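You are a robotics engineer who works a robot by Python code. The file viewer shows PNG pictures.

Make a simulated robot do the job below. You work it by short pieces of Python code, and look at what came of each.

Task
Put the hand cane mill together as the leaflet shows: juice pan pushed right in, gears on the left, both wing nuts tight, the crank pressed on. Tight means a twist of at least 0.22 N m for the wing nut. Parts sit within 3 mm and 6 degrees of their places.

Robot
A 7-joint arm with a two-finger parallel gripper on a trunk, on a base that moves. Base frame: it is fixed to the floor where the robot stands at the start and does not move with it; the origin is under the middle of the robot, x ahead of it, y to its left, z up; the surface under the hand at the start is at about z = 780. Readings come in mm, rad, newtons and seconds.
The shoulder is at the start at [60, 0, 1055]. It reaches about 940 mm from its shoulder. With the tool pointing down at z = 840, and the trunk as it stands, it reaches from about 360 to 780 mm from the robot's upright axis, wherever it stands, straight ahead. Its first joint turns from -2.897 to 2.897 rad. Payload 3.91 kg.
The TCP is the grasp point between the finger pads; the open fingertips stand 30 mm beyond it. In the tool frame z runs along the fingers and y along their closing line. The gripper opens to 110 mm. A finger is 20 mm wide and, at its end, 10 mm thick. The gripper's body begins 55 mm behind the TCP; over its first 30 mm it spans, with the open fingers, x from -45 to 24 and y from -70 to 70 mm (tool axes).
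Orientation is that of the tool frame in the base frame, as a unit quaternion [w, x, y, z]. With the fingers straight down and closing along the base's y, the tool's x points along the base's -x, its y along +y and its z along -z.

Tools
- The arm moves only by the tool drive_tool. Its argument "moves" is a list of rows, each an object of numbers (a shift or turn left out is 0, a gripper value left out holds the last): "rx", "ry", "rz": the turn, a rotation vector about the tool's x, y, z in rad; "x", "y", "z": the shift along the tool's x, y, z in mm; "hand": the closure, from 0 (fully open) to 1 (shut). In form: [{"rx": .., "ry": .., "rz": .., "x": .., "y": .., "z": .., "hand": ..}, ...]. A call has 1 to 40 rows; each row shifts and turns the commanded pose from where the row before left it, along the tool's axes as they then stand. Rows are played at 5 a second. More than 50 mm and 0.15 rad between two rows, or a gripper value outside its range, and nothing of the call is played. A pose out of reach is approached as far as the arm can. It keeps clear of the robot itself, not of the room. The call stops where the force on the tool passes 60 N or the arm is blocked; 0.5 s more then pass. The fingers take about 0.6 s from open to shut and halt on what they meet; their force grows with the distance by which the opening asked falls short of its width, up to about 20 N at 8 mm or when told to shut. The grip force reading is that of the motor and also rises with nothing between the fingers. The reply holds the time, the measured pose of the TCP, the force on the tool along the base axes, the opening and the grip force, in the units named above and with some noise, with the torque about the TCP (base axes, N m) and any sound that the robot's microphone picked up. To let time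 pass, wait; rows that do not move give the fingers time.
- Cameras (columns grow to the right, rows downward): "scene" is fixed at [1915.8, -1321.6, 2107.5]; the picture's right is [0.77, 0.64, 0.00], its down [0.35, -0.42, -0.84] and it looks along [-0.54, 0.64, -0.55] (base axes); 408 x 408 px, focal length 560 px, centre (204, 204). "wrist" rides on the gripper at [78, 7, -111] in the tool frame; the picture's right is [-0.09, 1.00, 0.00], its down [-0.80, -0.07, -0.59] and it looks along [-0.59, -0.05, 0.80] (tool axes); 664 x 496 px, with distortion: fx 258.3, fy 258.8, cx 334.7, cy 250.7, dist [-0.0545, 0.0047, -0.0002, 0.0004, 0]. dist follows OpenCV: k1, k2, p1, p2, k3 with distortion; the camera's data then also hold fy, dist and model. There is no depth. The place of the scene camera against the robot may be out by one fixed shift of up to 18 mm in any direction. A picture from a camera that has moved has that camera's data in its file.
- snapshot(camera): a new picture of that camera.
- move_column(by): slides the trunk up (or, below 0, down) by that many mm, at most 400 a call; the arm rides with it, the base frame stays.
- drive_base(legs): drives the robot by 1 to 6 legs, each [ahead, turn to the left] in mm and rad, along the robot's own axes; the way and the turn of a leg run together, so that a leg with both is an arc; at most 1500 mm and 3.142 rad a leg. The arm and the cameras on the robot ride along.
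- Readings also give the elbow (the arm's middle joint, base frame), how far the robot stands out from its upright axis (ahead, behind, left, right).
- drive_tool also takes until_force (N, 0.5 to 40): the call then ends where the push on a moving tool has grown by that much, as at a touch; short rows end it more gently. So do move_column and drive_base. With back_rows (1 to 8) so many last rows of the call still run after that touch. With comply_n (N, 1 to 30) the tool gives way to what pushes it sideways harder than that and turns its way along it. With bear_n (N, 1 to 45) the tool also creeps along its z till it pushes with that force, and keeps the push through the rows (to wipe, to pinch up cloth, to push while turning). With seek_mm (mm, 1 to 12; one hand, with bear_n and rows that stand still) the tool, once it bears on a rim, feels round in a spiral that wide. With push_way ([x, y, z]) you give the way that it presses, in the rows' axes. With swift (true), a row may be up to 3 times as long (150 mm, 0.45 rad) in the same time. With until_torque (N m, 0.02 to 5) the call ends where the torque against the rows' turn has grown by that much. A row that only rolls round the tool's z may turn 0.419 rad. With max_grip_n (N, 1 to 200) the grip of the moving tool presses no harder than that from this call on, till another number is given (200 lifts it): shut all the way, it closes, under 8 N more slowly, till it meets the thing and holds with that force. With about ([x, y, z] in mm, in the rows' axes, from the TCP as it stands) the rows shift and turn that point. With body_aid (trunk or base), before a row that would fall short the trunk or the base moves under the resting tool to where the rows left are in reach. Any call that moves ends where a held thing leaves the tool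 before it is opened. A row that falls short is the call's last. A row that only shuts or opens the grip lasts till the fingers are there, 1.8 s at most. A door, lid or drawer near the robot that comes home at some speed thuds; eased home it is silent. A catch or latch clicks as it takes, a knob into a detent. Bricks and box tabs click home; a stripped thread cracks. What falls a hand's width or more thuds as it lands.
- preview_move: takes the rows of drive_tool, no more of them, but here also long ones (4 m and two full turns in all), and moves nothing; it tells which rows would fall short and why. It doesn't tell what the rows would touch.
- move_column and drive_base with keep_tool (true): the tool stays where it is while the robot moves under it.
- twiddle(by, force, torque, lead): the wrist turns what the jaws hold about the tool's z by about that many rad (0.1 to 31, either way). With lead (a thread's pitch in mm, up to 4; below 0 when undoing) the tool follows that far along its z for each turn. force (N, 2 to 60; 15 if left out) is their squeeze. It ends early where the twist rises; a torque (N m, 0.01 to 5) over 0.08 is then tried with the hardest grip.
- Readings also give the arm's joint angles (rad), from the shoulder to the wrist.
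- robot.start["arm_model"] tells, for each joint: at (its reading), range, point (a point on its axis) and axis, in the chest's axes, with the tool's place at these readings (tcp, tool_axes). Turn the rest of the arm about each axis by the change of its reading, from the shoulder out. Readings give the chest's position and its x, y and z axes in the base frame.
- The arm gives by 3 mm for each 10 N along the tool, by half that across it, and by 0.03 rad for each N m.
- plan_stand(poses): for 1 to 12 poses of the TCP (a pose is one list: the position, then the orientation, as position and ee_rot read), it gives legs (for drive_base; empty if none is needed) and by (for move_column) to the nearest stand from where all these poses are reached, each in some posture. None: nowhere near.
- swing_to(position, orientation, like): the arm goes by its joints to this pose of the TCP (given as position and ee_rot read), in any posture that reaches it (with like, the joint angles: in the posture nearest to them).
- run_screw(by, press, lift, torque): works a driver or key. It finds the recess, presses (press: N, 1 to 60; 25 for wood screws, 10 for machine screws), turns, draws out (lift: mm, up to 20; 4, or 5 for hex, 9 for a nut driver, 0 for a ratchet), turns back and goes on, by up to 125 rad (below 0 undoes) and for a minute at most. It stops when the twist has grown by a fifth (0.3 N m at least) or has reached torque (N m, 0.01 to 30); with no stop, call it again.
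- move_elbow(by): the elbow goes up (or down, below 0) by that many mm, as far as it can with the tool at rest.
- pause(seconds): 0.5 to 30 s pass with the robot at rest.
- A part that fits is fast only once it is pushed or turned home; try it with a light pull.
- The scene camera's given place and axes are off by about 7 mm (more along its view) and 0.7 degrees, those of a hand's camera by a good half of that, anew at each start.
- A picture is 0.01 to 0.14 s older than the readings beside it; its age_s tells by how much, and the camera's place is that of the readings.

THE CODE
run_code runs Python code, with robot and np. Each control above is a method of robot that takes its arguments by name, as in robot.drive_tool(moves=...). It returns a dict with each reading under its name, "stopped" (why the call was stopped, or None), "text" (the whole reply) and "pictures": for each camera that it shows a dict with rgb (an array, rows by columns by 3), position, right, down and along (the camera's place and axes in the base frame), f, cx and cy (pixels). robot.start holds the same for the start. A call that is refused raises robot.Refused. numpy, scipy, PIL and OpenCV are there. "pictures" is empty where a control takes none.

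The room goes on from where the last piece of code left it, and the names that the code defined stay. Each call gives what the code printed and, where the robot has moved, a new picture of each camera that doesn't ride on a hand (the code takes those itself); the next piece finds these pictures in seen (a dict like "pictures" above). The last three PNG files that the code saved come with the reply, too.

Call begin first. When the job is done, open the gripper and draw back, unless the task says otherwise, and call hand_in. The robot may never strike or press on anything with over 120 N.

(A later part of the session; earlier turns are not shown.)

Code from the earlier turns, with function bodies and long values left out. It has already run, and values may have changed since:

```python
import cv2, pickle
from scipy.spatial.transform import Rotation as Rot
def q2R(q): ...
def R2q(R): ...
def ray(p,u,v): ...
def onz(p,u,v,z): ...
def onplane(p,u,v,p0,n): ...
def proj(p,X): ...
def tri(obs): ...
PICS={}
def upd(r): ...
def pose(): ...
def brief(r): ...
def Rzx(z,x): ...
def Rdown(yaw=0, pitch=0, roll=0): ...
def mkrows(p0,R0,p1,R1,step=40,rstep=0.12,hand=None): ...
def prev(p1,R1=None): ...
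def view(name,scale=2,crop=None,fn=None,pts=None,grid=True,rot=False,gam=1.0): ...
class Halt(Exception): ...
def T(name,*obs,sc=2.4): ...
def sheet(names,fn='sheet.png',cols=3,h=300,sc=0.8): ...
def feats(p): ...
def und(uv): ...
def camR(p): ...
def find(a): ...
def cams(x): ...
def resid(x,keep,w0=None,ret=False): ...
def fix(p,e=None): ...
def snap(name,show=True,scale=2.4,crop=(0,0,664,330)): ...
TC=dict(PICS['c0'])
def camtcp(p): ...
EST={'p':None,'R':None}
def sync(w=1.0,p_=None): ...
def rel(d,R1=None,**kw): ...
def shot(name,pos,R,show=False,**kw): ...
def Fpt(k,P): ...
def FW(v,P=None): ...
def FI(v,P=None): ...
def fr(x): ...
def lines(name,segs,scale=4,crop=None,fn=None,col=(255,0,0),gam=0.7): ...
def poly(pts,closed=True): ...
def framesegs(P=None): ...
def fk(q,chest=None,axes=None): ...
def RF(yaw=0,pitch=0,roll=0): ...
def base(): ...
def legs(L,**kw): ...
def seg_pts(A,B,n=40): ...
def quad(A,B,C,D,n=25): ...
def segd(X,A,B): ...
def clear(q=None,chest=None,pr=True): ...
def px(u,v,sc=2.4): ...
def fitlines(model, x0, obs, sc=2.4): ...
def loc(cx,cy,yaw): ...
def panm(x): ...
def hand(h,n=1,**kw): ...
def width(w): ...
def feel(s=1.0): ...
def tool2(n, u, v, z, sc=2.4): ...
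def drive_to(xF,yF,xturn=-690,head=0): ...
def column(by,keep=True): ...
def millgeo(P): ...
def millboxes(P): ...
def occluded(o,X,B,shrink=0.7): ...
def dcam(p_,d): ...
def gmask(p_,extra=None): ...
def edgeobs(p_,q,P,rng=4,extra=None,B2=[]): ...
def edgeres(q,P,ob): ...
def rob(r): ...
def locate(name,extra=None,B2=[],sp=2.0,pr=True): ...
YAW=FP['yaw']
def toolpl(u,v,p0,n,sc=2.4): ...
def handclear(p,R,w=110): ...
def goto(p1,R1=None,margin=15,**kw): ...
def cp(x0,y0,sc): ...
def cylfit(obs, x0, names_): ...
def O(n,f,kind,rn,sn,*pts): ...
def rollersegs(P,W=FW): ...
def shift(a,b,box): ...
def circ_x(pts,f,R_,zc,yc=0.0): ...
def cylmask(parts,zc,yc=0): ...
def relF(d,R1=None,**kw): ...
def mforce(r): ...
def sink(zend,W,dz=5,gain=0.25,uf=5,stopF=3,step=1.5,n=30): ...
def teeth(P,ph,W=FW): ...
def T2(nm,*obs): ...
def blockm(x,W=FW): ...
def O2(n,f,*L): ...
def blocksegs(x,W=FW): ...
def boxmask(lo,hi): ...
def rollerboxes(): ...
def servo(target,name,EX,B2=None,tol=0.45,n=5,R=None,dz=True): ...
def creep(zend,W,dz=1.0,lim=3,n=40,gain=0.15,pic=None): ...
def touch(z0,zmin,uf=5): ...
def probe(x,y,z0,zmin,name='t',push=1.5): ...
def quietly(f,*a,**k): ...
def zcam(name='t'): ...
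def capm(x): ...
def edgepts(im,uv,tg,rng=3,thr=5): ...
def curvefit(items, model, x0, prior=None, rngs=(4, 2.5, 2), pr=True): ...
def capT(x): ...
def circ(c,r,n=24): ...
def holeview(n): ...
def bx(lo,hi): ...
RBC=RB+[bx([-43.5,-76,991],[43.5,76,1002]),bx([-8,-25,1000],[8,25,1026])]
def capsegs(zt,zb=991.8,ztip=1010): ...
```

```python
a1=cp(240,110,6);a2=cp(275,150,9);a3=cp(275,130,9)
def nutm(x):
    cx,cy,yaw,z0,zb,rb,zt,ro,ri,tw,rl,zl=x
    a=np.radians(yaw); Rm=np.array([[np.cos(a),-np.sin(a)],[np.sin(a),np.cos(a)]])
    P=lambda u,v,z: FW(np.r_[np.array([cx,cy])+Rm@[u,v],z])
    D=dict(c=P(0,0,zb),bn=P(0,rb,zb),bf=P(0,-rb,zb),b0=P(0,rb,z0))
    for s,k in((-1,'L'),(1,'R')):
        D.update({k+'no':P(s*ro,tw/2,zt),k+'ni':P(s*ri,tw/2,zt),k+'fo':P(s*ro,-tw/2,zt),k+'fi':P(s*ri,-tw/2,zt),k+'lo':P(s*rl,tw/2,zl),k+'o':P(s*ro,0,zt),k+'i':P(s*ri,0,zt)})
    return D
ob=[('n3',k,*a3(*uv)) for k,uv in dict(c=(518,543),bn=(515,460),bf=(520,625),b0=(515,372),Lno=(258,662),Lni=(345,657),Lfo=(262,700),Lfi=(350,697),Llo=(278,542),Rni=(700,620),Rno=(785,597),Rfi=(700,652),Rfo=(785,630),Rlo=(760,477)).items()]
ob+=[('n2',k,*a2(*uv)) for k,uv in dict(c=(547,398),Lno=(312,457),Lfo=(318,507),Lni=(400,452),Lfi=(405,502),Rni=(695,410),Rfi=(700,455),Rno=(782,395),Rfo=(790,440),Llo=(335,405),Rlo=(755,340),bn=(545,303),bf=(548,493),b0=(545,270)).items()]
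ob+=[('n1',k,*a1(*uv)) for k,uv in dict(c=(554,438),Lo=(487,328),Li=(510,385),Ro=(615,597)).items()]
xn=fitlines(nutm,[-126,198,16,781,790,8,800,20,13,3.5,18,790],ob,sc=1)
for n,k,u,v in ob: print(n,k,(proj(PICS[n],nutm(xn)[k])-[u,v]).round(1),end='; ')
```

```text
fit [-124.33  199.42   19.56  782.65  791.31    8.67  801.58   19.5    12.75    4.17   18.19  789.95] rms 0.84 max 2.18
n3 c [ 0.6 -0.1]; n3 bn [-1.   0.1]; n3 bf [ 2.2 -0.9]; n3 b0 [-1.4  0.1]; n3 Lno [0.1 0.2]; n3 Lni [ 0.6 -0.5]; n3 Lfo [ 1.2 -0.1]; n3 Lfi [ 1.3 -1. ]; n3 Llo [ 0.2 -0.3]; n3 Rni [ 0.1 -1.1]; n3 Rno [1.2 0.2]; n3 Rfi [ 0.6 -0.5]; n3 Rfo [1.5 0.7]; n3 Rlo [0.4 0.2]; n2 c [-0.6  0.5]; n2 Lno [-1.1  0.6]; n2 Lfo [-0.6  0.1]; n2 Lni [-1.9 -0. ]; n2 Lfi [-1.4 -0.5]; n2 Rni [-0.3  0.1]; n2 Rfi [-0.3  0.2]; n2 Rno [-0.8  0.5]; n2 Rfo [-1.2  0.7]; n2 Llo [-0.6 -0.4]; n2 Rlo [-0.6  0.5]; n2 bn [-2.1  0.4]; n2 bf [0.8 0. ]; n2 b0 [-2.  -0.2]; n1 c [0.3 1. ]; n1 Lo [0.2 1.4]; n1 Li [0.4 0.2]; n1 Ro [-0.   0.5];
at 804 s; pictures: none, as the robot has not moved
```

```python
NUT=xn.copy()
goto(FW([-126,205,880]),RF(-74,0),quiet=True)
goto(FW([-124.3,199.4,880]),RF(19.5,0),rstep=0.14,quiet=True,hand=width(30)); clear()
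r=upd(robot.move_elbow(by=40.)); sync(); clear()
goto(FW([-124.3,199.4,838]),RF(19.5,0),step=15,still=3); clear()
snap('n4',show=False)
def nutsegs(x):
    cx,cy,yaw,z0,zb,rb,zt,ro,ri,tw,rl,zl=x; M=nutm(x)
    S=circ([cx,cy,zb],rb)+circ([cx,cy,zb],3.6,12)
    for k in'LR': S+=[(M[k+a],M[k+b]) for a,b in[('no','ni'),('ni','fi'),('fi','fo'),('fo','no')]]
    return S
lines('n4',nutsegs(xn),scale=8,crop=(270,140,390,260))
```

```text
clear {'leaf1': ('body2', 168), 'mill': ('body2', 60)} elbow F [-339.  116. 1351.] q [-0.09  0.57  0.18  1.97 -0.17  0.61  0.04]
clear {'leaf1': ('body2', 168), 'mill': ('body2', 60)} elbow F [-339.  116. 1351.] q [-0.09  0.57  0.18  1.97 -0.17  0.61  0.04]
t 809.7 pos [581.1, -194.9, 838.0] q [0.001, -0.211, 0.978, -0.002] F [0.0, -0.5, 0.8] T [-0.02, 0.03, -0.02] w 30.1 gf 0.1 stop None
   > mean force: [0.12, -0.09, 0.05]
   > joints allow a turn about the tool's z of: [4.014, -3.84]
clear {'leaf1': ('body2', 174), 'leaf2': ('body', 192), 'mill': ('body2', 58)} elbow F [-315.  125. 1329.] q [-0.12  0.66  0.15  1.98 -0.19  0.52  0.08]
at 810 s; pictures: scene, n4_o.png
```

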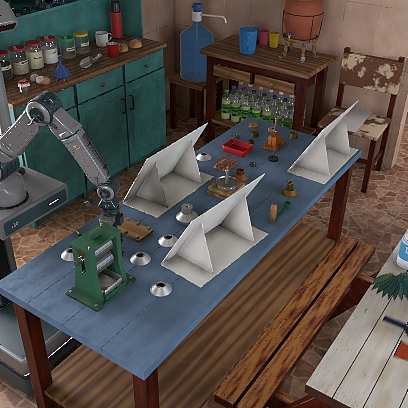

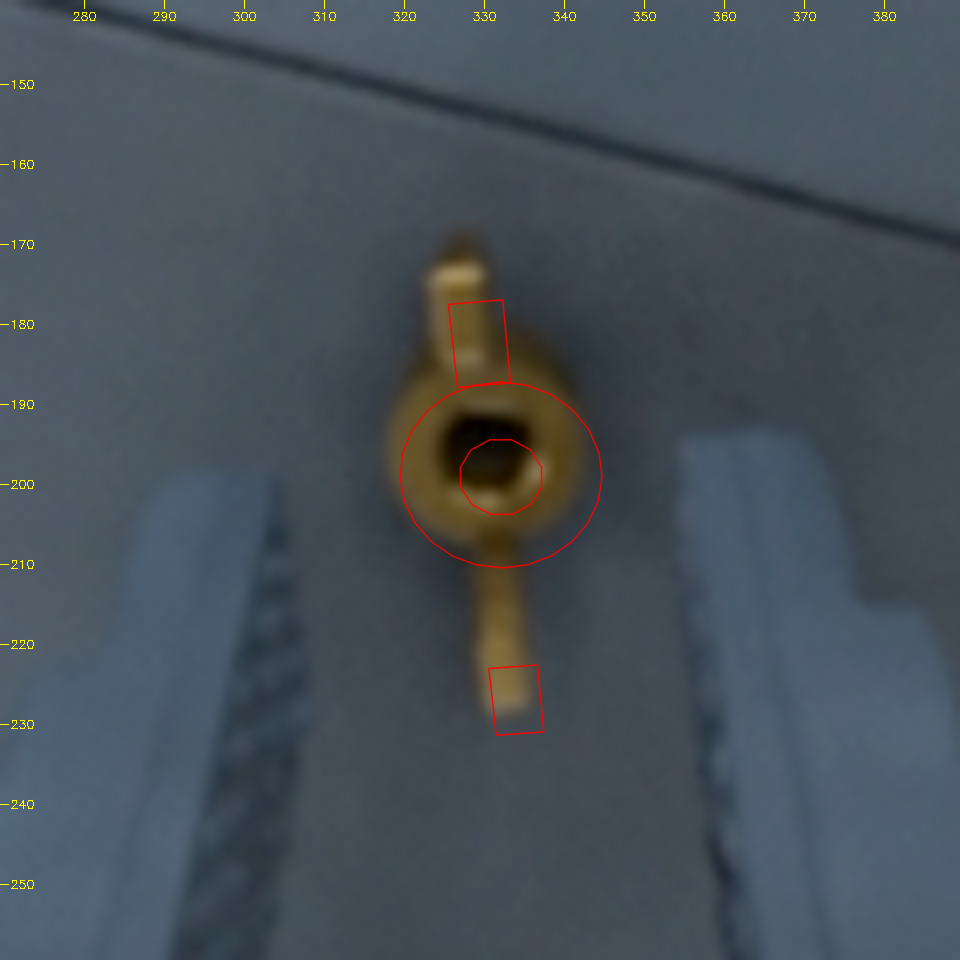

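```python
def relT(d,R1=None,**kw): return goto(EST['p']+EST['R']@np.array(d,float),R1,**kw)
relT([1.5,-1.2,0],margin=None,quiet=True,blend=0)
relF([0,0,-20],step=10,margin=None,quiet=True,still=2,blend=0)
for k in range(12):
    r=relF([0,0,-1],margin=None,quiet=True,still=3,blend=0); F=mforce(r); print(FI(r['position']).round(1),F.round(1))
    if F[2]>1.5: break
snap('n5',show=False); view('n5',scale=8,crop=(270,150,390,270),gam=0.7)
```

```text
[-125.   195.8  817.6] [-0.3  0.2  0.1]
[-125.   195.8  817.6] [-0.2 -0.2 -0. ]
[-124.1  196.4  814.8] [-0.2  0.2  0.1]
[-124.1  196.4  814.8] [ 0.3 -0.1  0.1]
[-123.9  197.3  813.4] [ 0.  -0.2 -0.2]
[-124.7  197.3  811.9] [ 0.2  0.2 -0. ]
[-124.6  197.8  812.3] [ 0.3 -0.  -0.2]
[-123.8  196.8  810.4] [-0.   0.3  0.4]
[-123.8  196.8  810.3] [-0.7 -0.2  3. ]
at 819 s; pictures: scene, n5.png
```

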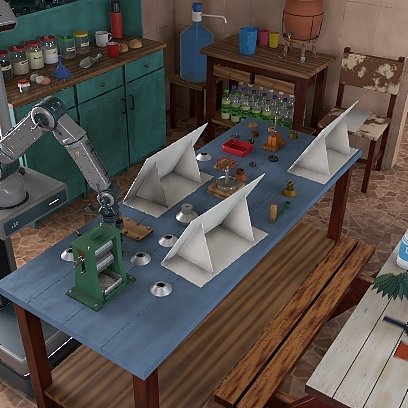

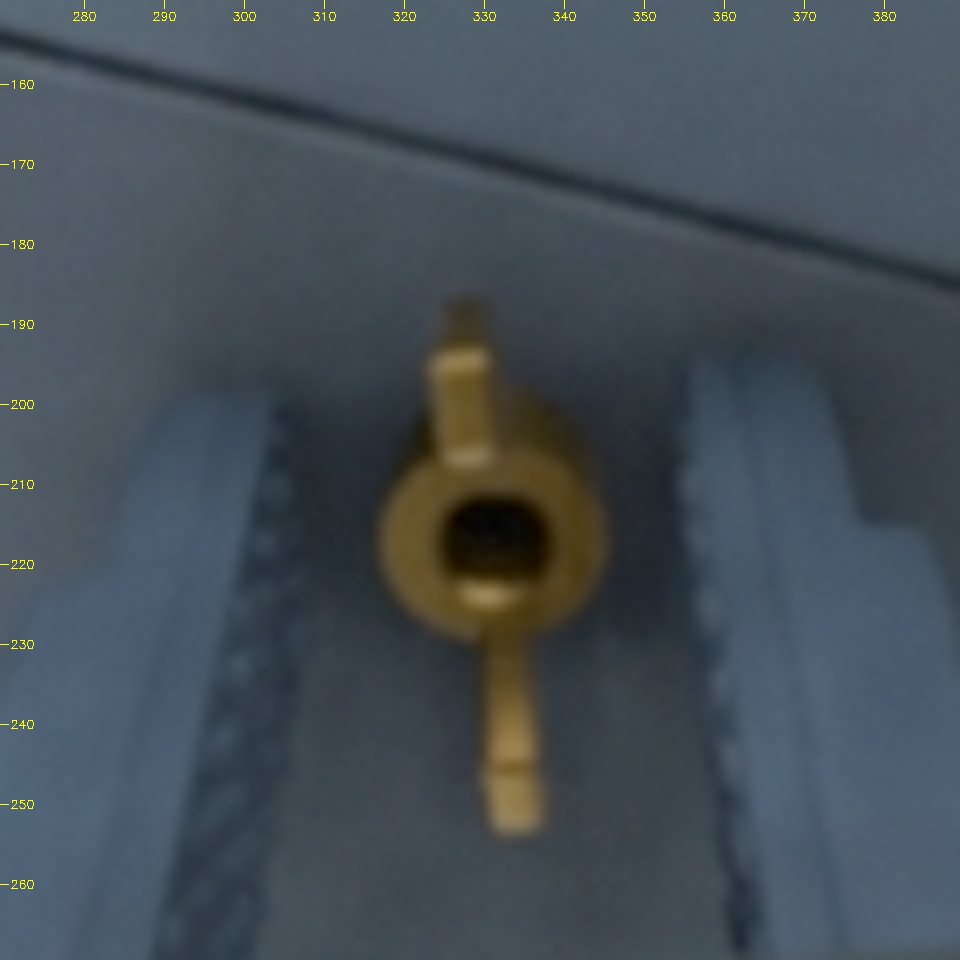

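```python
def nutT(x):
    cx,cy,zb,yaw,rb,hw,ro,tw=x
    Rm=Rot.from_euler('z',yaw,degrees=True).as_matrix(); P=lambda A:np.array([cx,cy,zb])+np.array(A,float)@Rm.T
    arc=lambda a,b,n,r:P(np.c_[r*np.cos(np.radians(np.linspace(a,b,n))),r*np.sin(np.radians(np.linspace(a,b,n))),np.zeros(n)])
    return dict(a1=arc(35,150,12,rb),a2=arc(210,325,12,rb),n1=P(np.linspace([13.5,tw/2,-hw],[18.5,tw/2,-hw],5)),n2=P(np.linspace([13.5,-tw/2,-hw],[18.5,-tw/2,-hw],5)),
      f1=P(np.linspace([-13.5,tw/2,-hw],[-18.5,tw/2,-hw],5)),f2=P(np.linspace([-13.5,-tw/2,-hw],[-18.5,-tw/2,-hw],5)),ne=P(np.linspace([ro,-1,-hw],[ro,1,-hw],3)),fe=P(np.linspace([-ro,-1,-hw],[-ro,1,-hw],3)))
def nutfit(n,x0,prior,show=True,rngs=(2.5,2,1.5)):
    x=curvefit([(TC,PICS[n]['rgb'],k) for k in['a1','a2','n1','n2','f1','f2','ne','fe']],nutT,x0,prior=prior,rngs=rngs)
    if show:
        p_=dict(TC); p_['rgb']=PICS[n]['rgb']; M=nutT(x); S=[s for k in M for s in zip(M[k][:-1],M[k][1:])]
        lines(p_,S,scale=8,crop=(280,160,380,270),fn=n+'_o.png')
    return x
print(onz(TC,331.2,217.3,21.5))
c_=onz(TC,331.2,217.3,21.5)
x=nutfit('n5',[c_[0],c_[1],21.5,0,8.4,10.3,19.7,4],[3,3,.01,5,.5,2,1,.5])
```

```text
[-0.447  0.342 21.5  ]
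fit [-0.66  0.18 21.5  -1.45  8.59  9.73 20.24  3.73] med 0.19 n 58
at 819 s; pictures: n5_o.png
```

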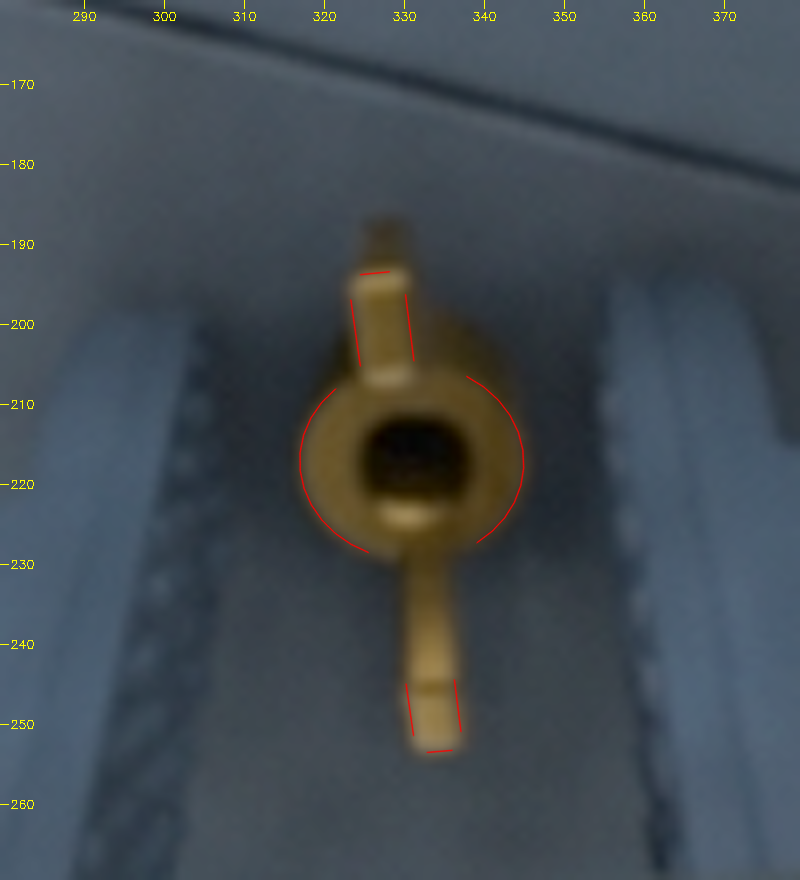

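```python
r=relT([-0.5,0.1,-3.0],margin=None,quiet=True,blend=0,still=3); print(FI(r['position']).round(1),mforce(r).round(1))
snap('n6',show=False); x6=nutfit('n6',[x[0],x[1],23.5,*x[3:]],[3,3,2,5,.05,.05,.05,.05],show=False)
r=hand(1.0,2,max_grip_n=6); r=hand(1.0,2,max_grip_n=200)
snap('n7',show=False)
r=relF([0,0,15],step=5,margin=None,blend=0,still=2)
snap('n8',show=False); print(shift('n7','n8',(315,185,345,250)))
view('n7',scale=8,crop=(280,160,380,270),gam=0.7); view('n8',scale=8,crop=(280,160,380,270),gam=0.7)
```

```text
[-125.4  197.8  812.4] [0.  0.1 0.2]
fit [-0.47 -0.01 22.96 -1.5   8.59  9.73 20.24  3.73] med 0.18 n 58
t 822.0 pos [579.6, -194.9, 812.2] q [0.001, -0.211, 0.978, -0.002] F [0.1, -1.5, 0.1] T [0.0, 0.03, -0.02] w 16.6 gf 5.9 stop None
   > mean force: [0.16, -0.03, -0.06]
   > joints allow a turn about the tool's z of: [4.014, -3.84]
t 822.7 pos [579.6, -194.8, 812.0] q [0.001, -0.211, 0.978, -0.003] F [0.1, -0.5, 0.3] T [0.03, 0.01, 0.0] w 15.9 gf 18.4 stop None
   > mean force: [-0.23, -0.11, -0.03]
   > joints allow a turn about the tool's z of: [4.014, -3.84]
t 823.8 pos [580.8, -195.4, 826.5] q [0.001, -0.211, 0.978, -0.003] F [-0.3, -1.0, -0.4] T [0.03, 0.0, -0.01] w 15.9 gf 18.2 stop None
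   > mean force: [-0.25, 0.32, 0.0]
   > joints allow a turn about the tool's z of: [4.014, -3.84]
(-0.02, 0.13, 0.879)
at 824 s; pictures: scene, n7.png, n8.png
```

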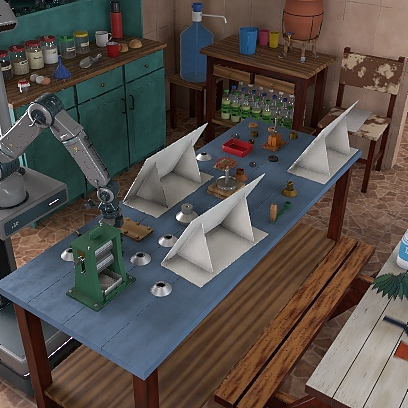

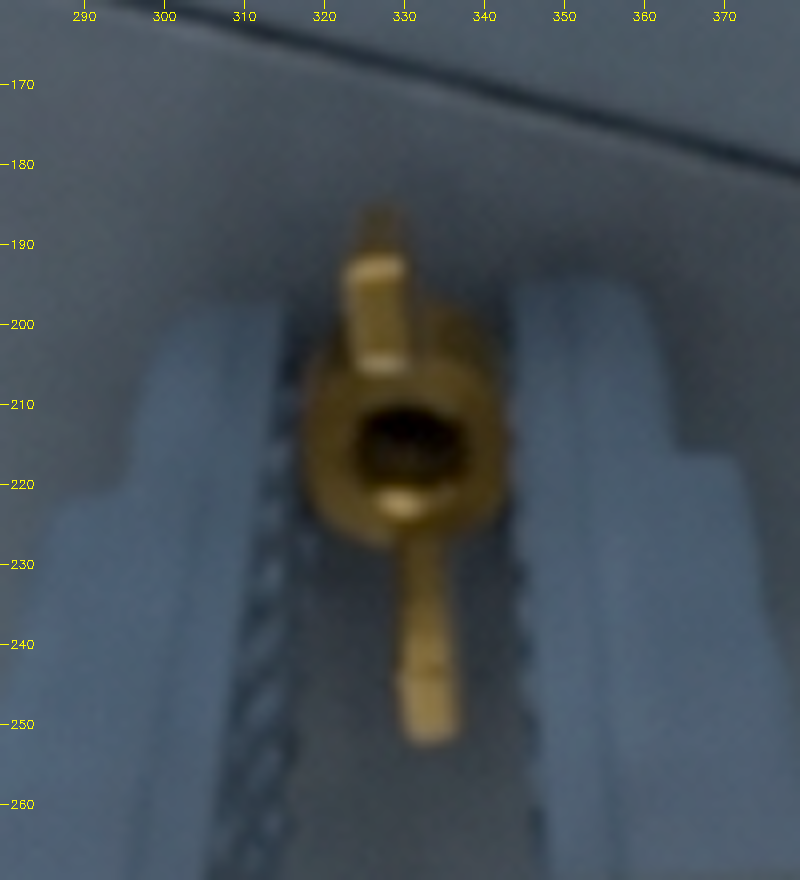

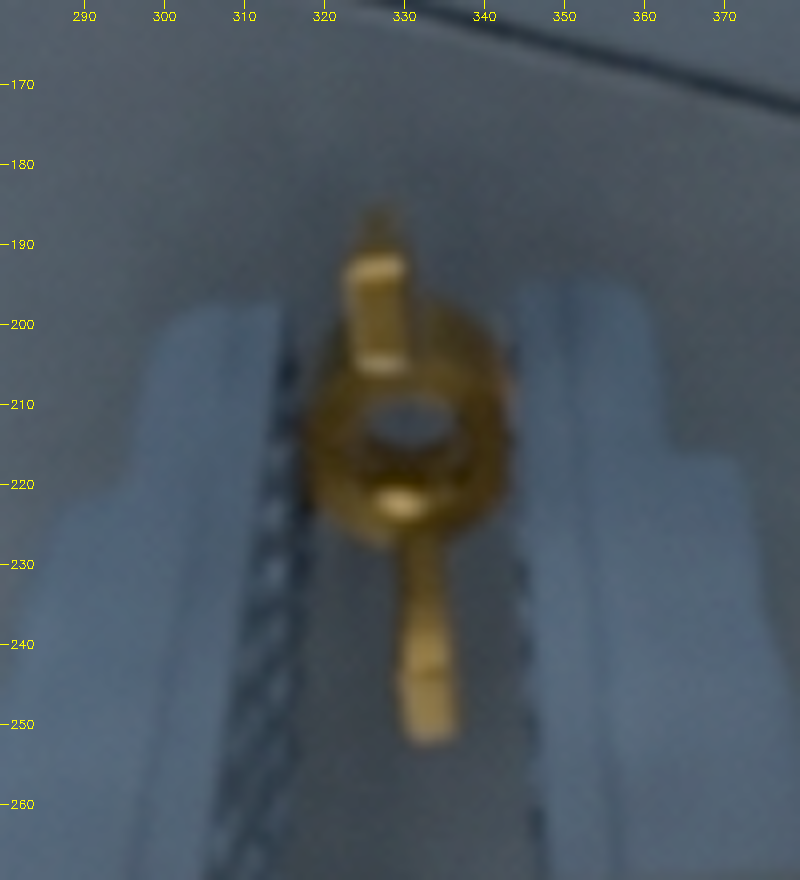

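```python
xnh=nutfit('n8',x6,[3,3,.01,5,.05,.05,.05,.05],show=False)
goto(FW([-124,198,1075]),RF(0,0),step=25,quiet=True)
goto(FW([-28.6,90,1075]),RF(0,0),step=20,quiet=True); clear()
goto(FW([-28.6,90,1052]),RF(0,0),step=8,still=3); clear()
snap('n9',show=False); t,R_=locate('n9',None,RBC)
view('n9',scale=4,crop=(130,70,440,290),gam=0.8)
```

```text
fit [-0.36 -0.34 22.96 -1.45  8.59  9.73 20.24  3.73] med 0.14 n 55
clear {'mill': ('body', 130)} elbow F [-369.   81. 1374.] q [ 0.04  0.47  0.07  1.48 -0.04  1.19  0.04]
t 829.8 pos [685.3, -295.0, 1050.8] q [-0.002, -0.044, 0.999, -0.004] F [0.0, 0.2, -0.2] T [0.01, 0.01, 0.01] w 15.9 gf 18.4 stop None
   > mean force: [-0.1, -0.27, -0.33]
   > joints allow a turn about the tool's z of: [3.665, -3.665]
clear {'mill': ('body', 106)} elbow F [-361.   81. 1369.] q [ 0.04  0.49  0.07  1.51 -0.04  1.14  0.04]
n9 n 139 med|r| 0.13 d [-0.17  0.27  0.03] [ 0.04 -0.02  0.03] sd [0.61 0.45 1.36] TCP(mill) [ -28.63   90.15 1052.29] read [ -28.64   89.18 1050.8 ]
at 830 s; pictures: scene, n9.png
```

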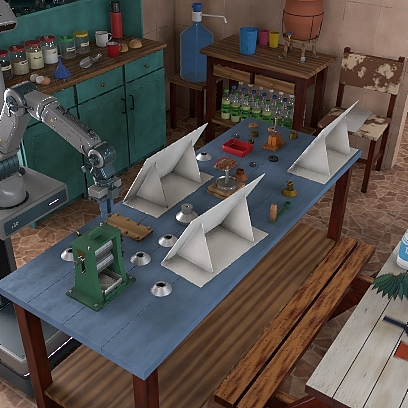

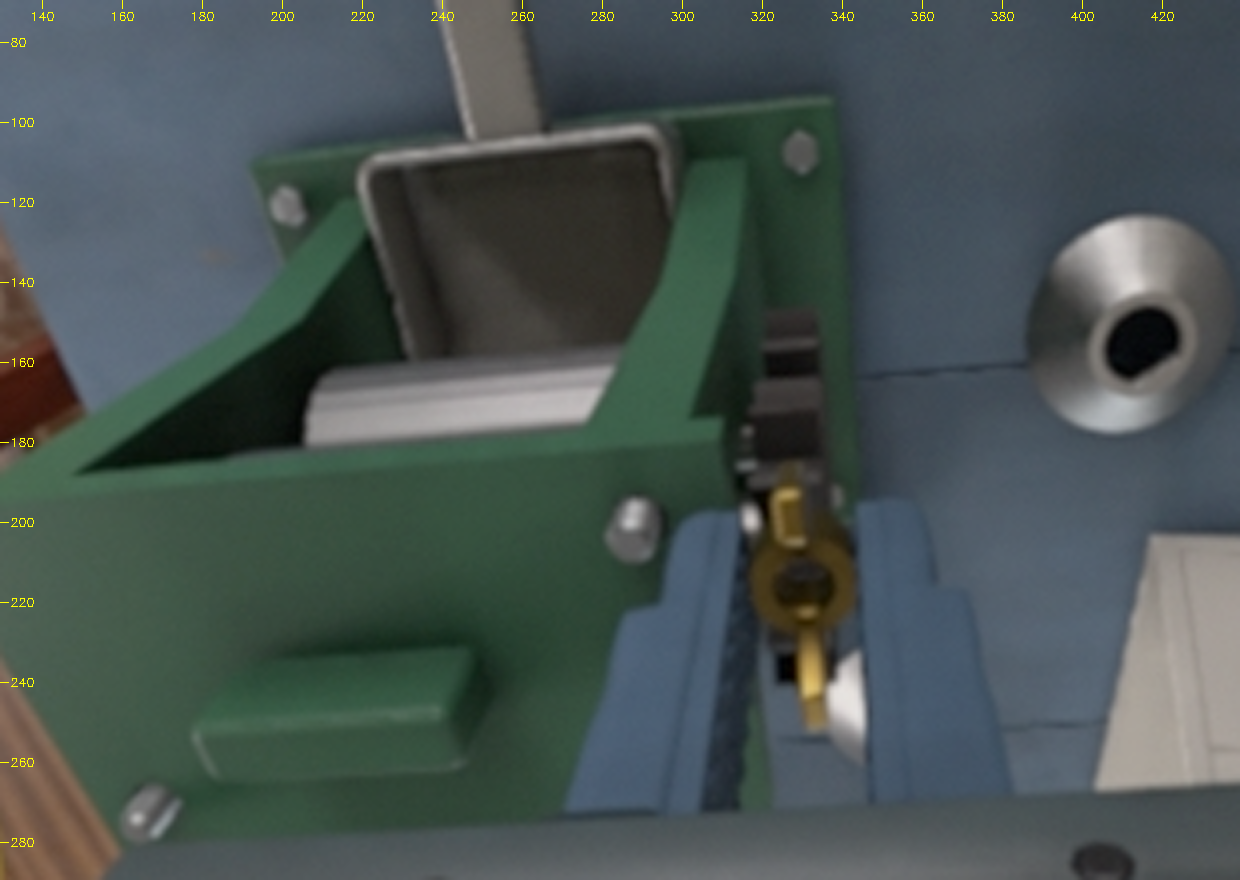

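```python
SL=[-28.6,59.8]; SR=[28.7,-59.7]
lines('n9L',circ(SL+[1010],4)+circ(SL+[1001],4),scale=16,crop=(265,180,315,225),gam=0.8,fn='a.png')
EXn=boxmask([-22,-10,10],[22,10,34])
goto(FW([-28.9,59.3,1051]),RF(0,0),step=10,still=2,quiet=True,margin=None)
e=servo([-28.6-0.36,59.8+0.34,1052],'n10',EXn,RBC,tol=0.35,dz=False)
t,R_=locate('n10',EXn,RBC)
lines('n10L',circ(SL+[1010],4)+circ(SL+[1001],4),scale=10,crop=(285,165,375,260),gam=0.7,fn='b.png')
```

```text
servo err [-0.39  0.41  1.32] rot [ 0.11 -0.07 -0.02]
servo err [-0.41  0.11  1.13] rot [ 0.12 -0.08 -0.04]
servo err [ 0.25 -1.04  1.01] rot [ 0.17 -0.01 -0.1 ]
servo err [-0.53  0.04  0.48] rot [ 0.06 -0.06 -0.02]
servo err [ 0.9   0.33 -0.14] rot [ 0.18  0.01 -0.1 ]
n10 n 101 med|r| 0.15 d [ 0.08 -0.38 -0.55] [ 0.06 -0.02  0.02] sd [0.62 0.54 1.42] TCP(mill) [ -29.86   59.81 1052.14] read [ -29.68   59.26 1051.  ]
at 835 s; pictures: scene, a.png, b.png
```

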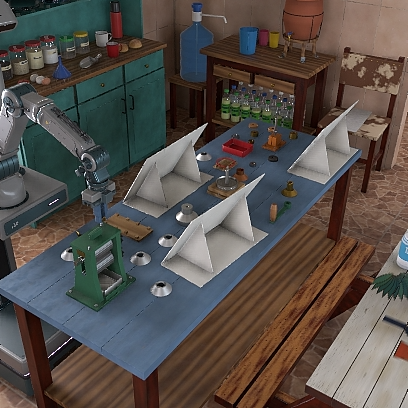

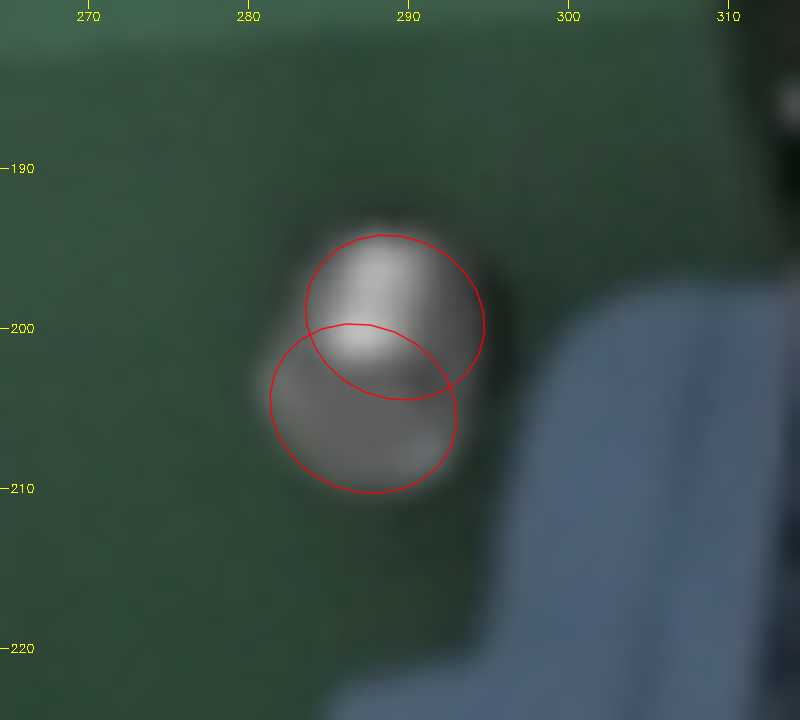

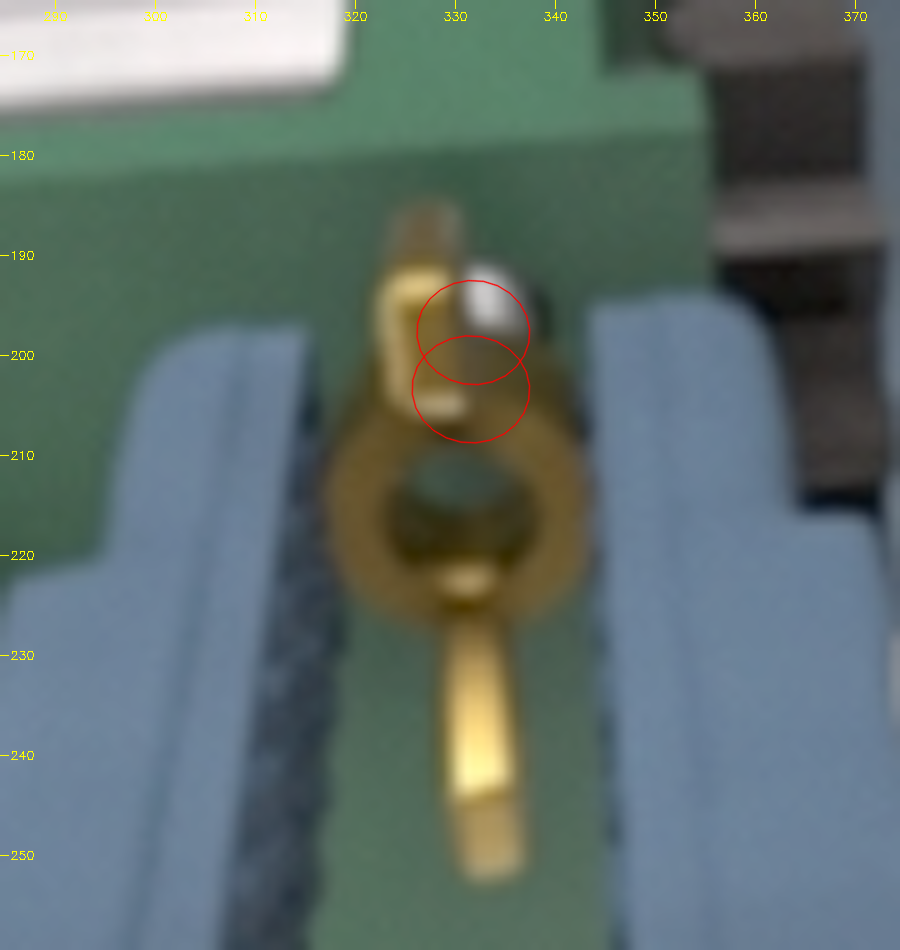

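```python
relF([0,0,-6],step=3,margin=None,quiet=True,blend=0,still=2)
e=servo([-28.96,60.14,1046],'n11',EXn,RBC,tol=0.5,dz=False,n=4)
def nutlog(r,n=None):
    F=mforce(r); s=f"{FI(r['position']).round(1)} F{F.round(1)} T{r['wrist_torque']} w{r['grip_width']}"
    if n:
        snap(n,show=False); t,_=locate(n,EXn,RBC,pr=False); s+=f" cam{FI(t).round(1)}"
    print(s); return F
for k in range(9):
    r=relF([0,0,-0.8],margin=None,quiet=True,still=3,blend=0); F=nutlog(r,'n12')
    if F[2]>1.5: break
lines('n12L',circ(SL+[1010],4),scale=10,crop=(285,165,375,260),gam=0.7,fn='b.png')
```

```text
servo err [ 0.33 -0.79 -0.08] rot [ 0.13 -0.03 -0.02]
servo err [-0.5   0.09  0.44] rot [ 0.12 -0.05  0.04]
servo err [-0.41 -0.06  0.19] rot [ 0.08 -0.06  0.03]
[ -29.8   59.  1045.4] F[ 0.1  0.2 -0.5] T[0.02, 0.02, -0.03] w15.9 cam[ -28.5   60.2 1045.9]
[ -29.2   59.9 1044.3] F[ 0.1  0.2 -0.1] T[-0.01, -0.03, -0.03] w15.9 cam[ -28.6   60.2 1043.2]
[ -29.2   59.8 1044.4] F[ 0.  -0.  -0.4] T[0.04, 0.05, 0.0] w15.9 cam[ -28.6   60.2 1043.3]
[ -29.    58.9 1042.8] F[ 0.3 -0.2  0. ] T[0.02, -0.01, -0.02] w15.9 cam[ -28.9   60.2 1042.5]
[ -28.9   59.4 1041.1] F[ 0.3 -0.1  0.1] T[-0.01, -0.02, 0.0] w15.9 cam[ -28.6   60.2 1041.5]
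[ -28.9   59.4 1041.2] F[ 0.3 -0.1 -0.2] T[0.01, -0.01, 0.01] w15.9 cam[ -28.6   60.2 1041.7]
[ -28.7   59.1 1040.8] F[ 0.1 -0.5 -0.2] T[0.01, 0.02, 0.01] w15.9 cam[ -28.7   60.2 1040.8]
[ -28.7   59.9 1038.3] F[ 0.  -0.5 -1.2] T[-0.01, -0.02, 0.01] w15.9 cam[ -28.3   59.9 1038.4]
[ -28.3   61.1 1038.8] F[-0.2  0.1 -0.3] T[0.01, -0.01, 0.04] w15.9 cam[ -28.2   60.3 1039.2]
at 845 s; pictures: scene, b.png
```

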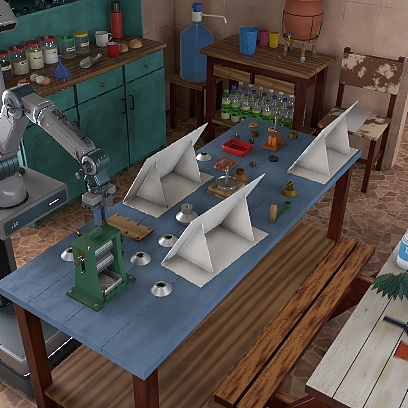

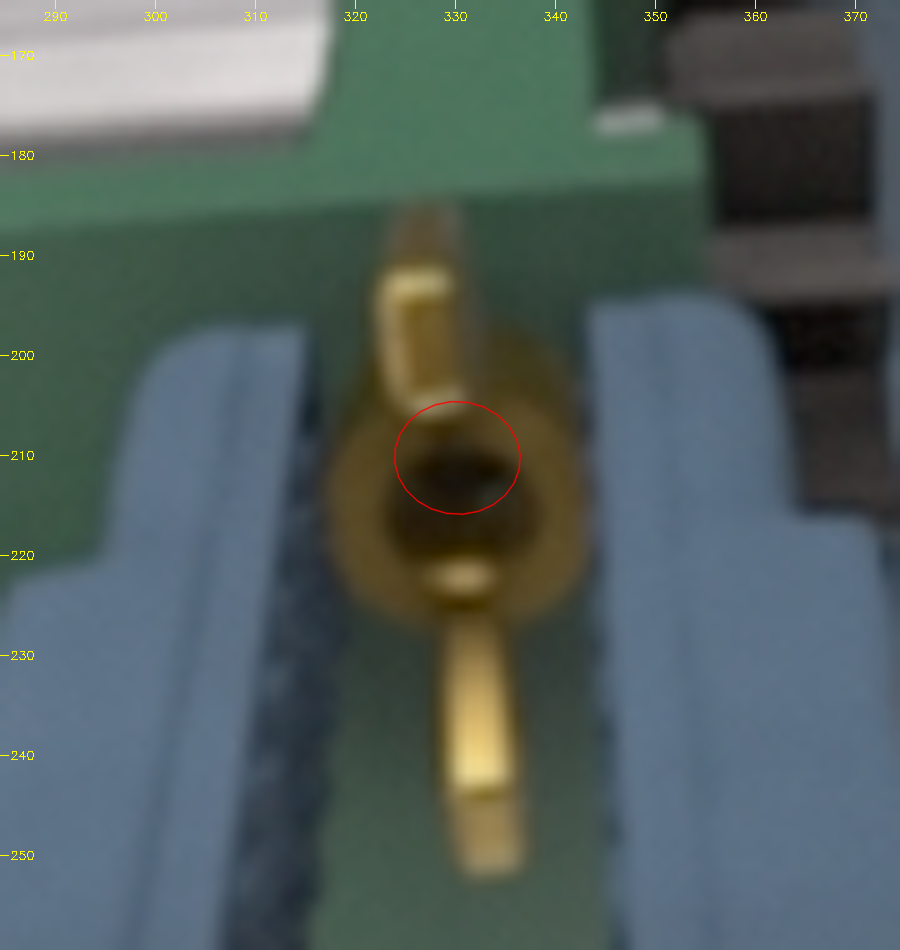

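```python
for k in range(6):
    r=relF([0,0,-0.7],margin=None,quiet=True,still=3,blend=0); F=nutlog(r,'n12')
    if F[2]>1.5: break
print(r['text'])
print(shift('n11','n12',(321,186,334,208)))
lines('n12L',circ(SL+[1010],4),scale=10,crop=(285,165,375,260),gam=0.7,fn='b.png')
```

```text
[ -28.2   58.4 1038.9] F[-0.1 -0.3  0.8] T[0.05, 0.01, -0.02] w15.9 cam[ -28.3   60.4 1038.2]
[ -28.2   58.4 1038.9] F[-0.4 -0.3  2.6] T[0.03, 0.03, -0.01] w15.9 cam[ -28.3   60.4 1038.2]
time: 846.8
position: [688.4, -325.6, 1038.9]
ee_rot: [-0.002, -0.044, 0.999, -0.004]
force: [-0.4, 0.1, 2.3]
mean force: [-0.37, -0.38, 2.6]
wrist_torque: [0.03, 0.03, -0.01]
grip_width: 15.9
gripper_force: 18.5
joint angles: [0.089, 0.508, 0.056, 1.527, -0.037, 1.112, -0.021]
elbow: [360.5, -340.4, 1365.5]
joints allow a turn about the tool's z of: [3.84, -3.665]
trunk travel left (down, up): [-497.0, 113.0]
robot x, y, heading: [83.0, -349.0, 0.093]
stands out: [652.0, 255.0, 258.0, 258.0]
chest position: [82.0, -351.5, 1052.2]
chest axes: [[0.9959, 0.0902, 0.0001], [-0.0902, 0.9959, -0.0001], [-0.0001, 0.0, 1.0]]
(-0.16, -0.17, 0.957)
at 847 s; pictures: scene, b.png
```

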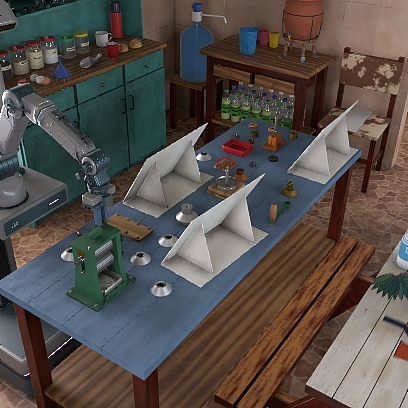

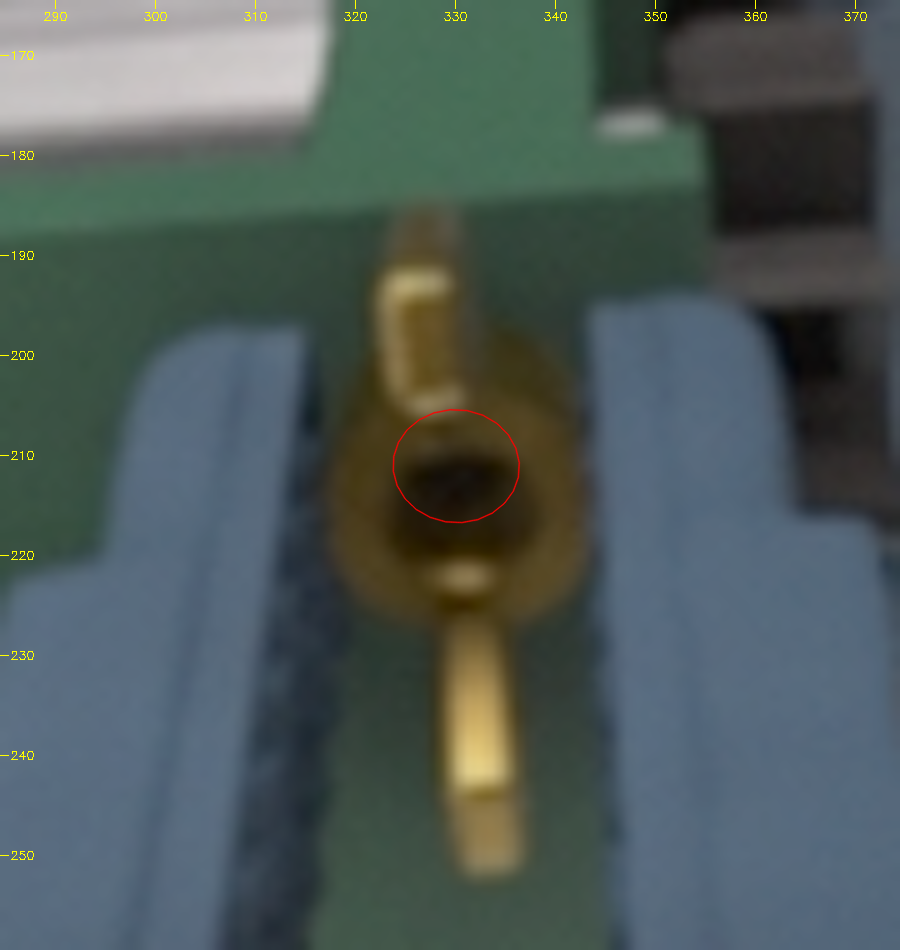

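```python
def turn(by,lead=1.25,step=0.2,still=3,**kw):
    n=int(np.ceil(abs(by)/step)); rows=[dict(rz=by/n,z=lead*by/n/(2*np.pi))]*n+[dict(x=0.)]*still
    r=upd(robot.drive_tool(moves=rows,**kw))
    if r['stopped'] or 'out of reach' in r['text']:
        brief(r); sync()
    else:
        EST['p']=EST['p']+EST['R'][:,2]*lead*by/(2*np.pi); EST['R']=EST['R']@Rot.from_rotvec([0,0,by]).as_matrix()
    return r
def tyaw():
    R_=pose()[1]; return (np.degrees(np.arctan2(-R_[1,0],-R_[0,0]))-YAW+180)%360-180
for k in range(4):
    r=turn(0.7,until_torque=0.15); nutlog(r,'n13'); print('   yaw',round(tyaw(),1),'q',r['joint angles'],shift('n11','n13',(321,186,334,208)))
    if r['stopped']: break
view('n13',scale=5,crop=(220,100,440,290),gam=0.8)
```

```text
[ -28.5   57.9 1038.7] F[ 1.3 -1.3  2.8] T[-0.06, -0.03, 0.05] w15.9 cam[ -28.4   59.8 1038.3]
   yaw -40.1 q [-0.014, 0.506, -0.093, 1.529, 0.047, 1.108, 0.613] (-0.67, -0.12, 0.667)
[ -27.9   60.  1037.8] F[ 1.8 -1.1  2.7] T[-0.03, -0.07, 0.02] w15.9 cam[ -29.2   59.9 1038.3]
   yaw -80.3 q [-0.117, 0.515, -0.243, 1.531, 0.133, 1.114, 1.25] (0.4, 0.99, 0.485)
[ -28.8   59.9 1038.5] F[2.4 0.3 3.5] T[0.04, -0.07, 0.02] w15.2 cam[ -28.3   61.  1037.1]
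   yaw -120.4 q [-0.225, 0.532, -0.396, 1.531, 0.215, 1.121, 1.89] (np.int64(-8), np.int64(5), np.float32(0.39662635))
[ -28.5   59.3 1038.3] F[2.6 0.8 0.8] T[0.06, 0.01, 0.02] w15.2 cam[ -27.9   61.2 1038.7]
   yaw -160.6 q [-0.304, 0.55, -0.513, 1.534, 0.288, 1.129, 2.534] (-6.9, 5.8, 0.416)
at 853 s; pictures: scene, n13.png
```

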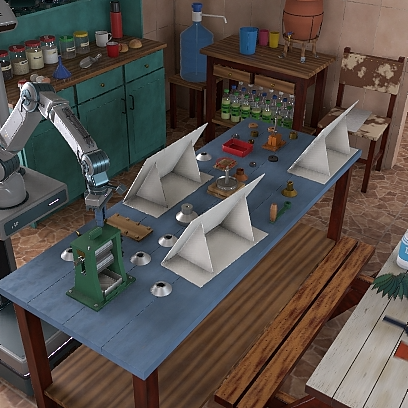

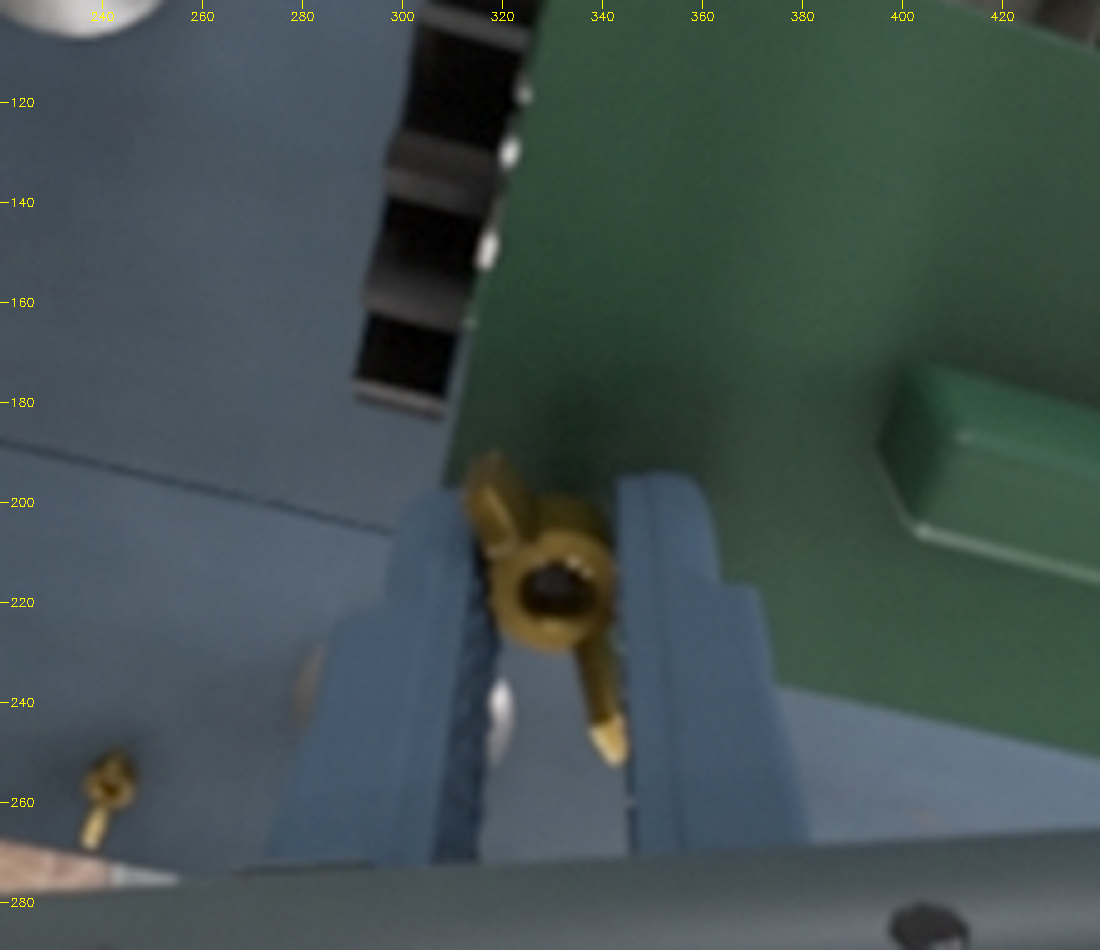

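```python
for k in range(3):
    r=relF([0,0,0.7],margin=None,quiet=True,still=3,blend=0); F=nutlog(r,'n14')
    if F[2]<-3: break
kk=k+1
r=relF([0,0,-0.7*kk],margin=None,quiet=True,still=3,blend=0); F=nutlog(r,'n14')
print(shift('n13','n14',(318,205,342,230)))
```

```text
[ -28.6   59.  1037.4] F[ 2.6  0.7 -1.6] T[0.02, -0.02, -0.04] w15.2 cam[ -27.7   61.1 1038.4]
[ -28.6   59.  1037.4] F[ 1.9  1.3 -4.4] T[0.07, -0.08, -0.03] w15.2 cam[ -27.8   61.  1038.5]
[ -28.6   59.  1037.4] F[ 1.9  1.5 -0.1] T[0.05, -0.01, -0.06] w15.2 cam[ -27.7   61.2 1038.5]
(0.04, 0.02, 0.998)
at 856 s; pictures: scene
```

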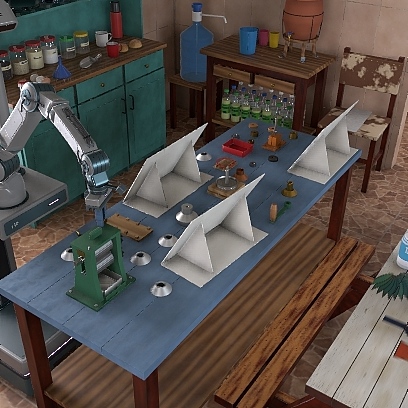

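```python
def nutpolys(cx,cy,zb,yaw):
    # tool-frame convex pieces; zb = boss top (tool z)
    Rm=Rot.from_euler('z',yaw,degrees=True).as_matrix(); P=lambda A:np.array([cx,cy,zb])+np.array(A,float)@Rm.T
    t=np.linspace(0,2*np.pi,24,endpoint=False); c=np.c_[8.5*np.cos(t),8.5*np.sin(t)]
    out=[P(np.r_[np.c_[c,0*t],np.c_[c,0*t+9.5]])]
    for s in(1,-1): out.append(P([[s*r_,y,z] for y in(-1.9,1.9) for r_,z in[(7,0.5),(7,6),(18.4,1),(20.1,-9.8),(13,-9.8)]]))
    return out
def brass(im):
    im=im.astype(float); return np.clip(((im[...,0]-im[...,2])/(im.sum(2)+20)-0.04)/0.1,0,1)*np.clip(((im[...,0]-0.9*im[...,1])/(im.sum(2)+20))/0.03,0,1)
def nutsee(n,zb,yaw0=0,dy=60,xy0=(0,0),show=False,pr=True):
    B=brass(PICS[n]['rgb']); c=proj(TC,[xy0[0],xy0[1],zb]); x0,y0=int(c[0])-50,int(c[1])-50; Bc=B[y0:y0+100,x0:x0+100]
    def rend(x):
        m=np.zeros((400,400),np.uint8)
        for Q in nutpolys(x[0],x[1],zb,x[2]):
            uv=(proj(TC,Q)-[x0,y0]+.5)*4-.5; cv2.fillConvexPoly(m,cv2.convexHull(np.round(uv*16).astype(np.int32)),255,cv2.LINE_AA,4)
        return cv2.GaussianBlur(cv2.resize(m,(100,100),interpolation=cv2.INTER_AREA).astype(np.float32)/255,(0,0),0.8)
    cost=lambda x:((rend(x)-Bc)**2).sum()
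    best=min(([xy0[0]+a,xy0[1]+b,y] for a in(-2,0,2) for b in(-2,0,2) for y in np.arange(yaw0-dy,yaw0+dy+1,8)),key=cost)
    from scipy.optimize import minimize
    s_=minimize(cost,best,method='Nelder-Mead',options=dict(initial_simplex=np.array(best)+np.array([[0,0,0],[1,0,0],[0,1,0],[0,0,4]]),xatol=0.03,fatol=0.02)); x=s_.x
    if pr: print('  nut',n,x.round(2),'cost',round(float(s_.fun),1),'of',round(float((Bc**2).sum()),1))
    if show:
        p_=dict(TC); p_['rgb']=PICS[n]['rgb']; S=[]
        for Q in nutpolys(x[0],x[1],zb,x[2]):
            h=cv2.convexHull(proj(TC,Q).astype(np.float32),returnPoints=False).ravel(); S+=[(Q[a],Q[b]) for a,b in zip(h,np.roll(h,1))]
        lines(p_,S,scale=8,crop=(x0,y0,x0+100,y0+100),fn=n+'_o.png')
    return x,float(s_.fun)
nutsee('n5',21.5); nutsee('n14',22.5)
r=hand(width(26),2); snap('n15',show=False); xa,_=nutsee('n15',22.5,show=True); print('tyaw',tyaw()); nutlog(r,'n15')
```

```text
nut n5 [-1.18  0.16 -1.34] cost 49.7 of 928.0
  nut n14 [ -1.22  -0.5  -19.61] cost 90.6 of 929.9
t 856.5 pos [687.8, -326.1, 1038.1] q [0.002, 0.977, 0.215, 0.001] F [1.1, -0.8, 0.0] T [-0.02, -0.01, 0.0] w 26.2 gf 0.1 stop None
   > mean force: [0.57, 0.69, -0.21]
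   > joints allow a turn about the tool's z of: [1.047, -6.283]
  nut n15 [ -0.42  -1.01 -21.13] cost 63.1 of 1022.7
tyaw -160.22323528671237
[ -28.9   58.  1038.1] F[ 0.6  0.6 -0.2] T[-0.02, -0.01, 0.0] w26.2 cam[ -28.3   60.6 1038.1]
at 857 s; pictures: scene, n15_o.png
```

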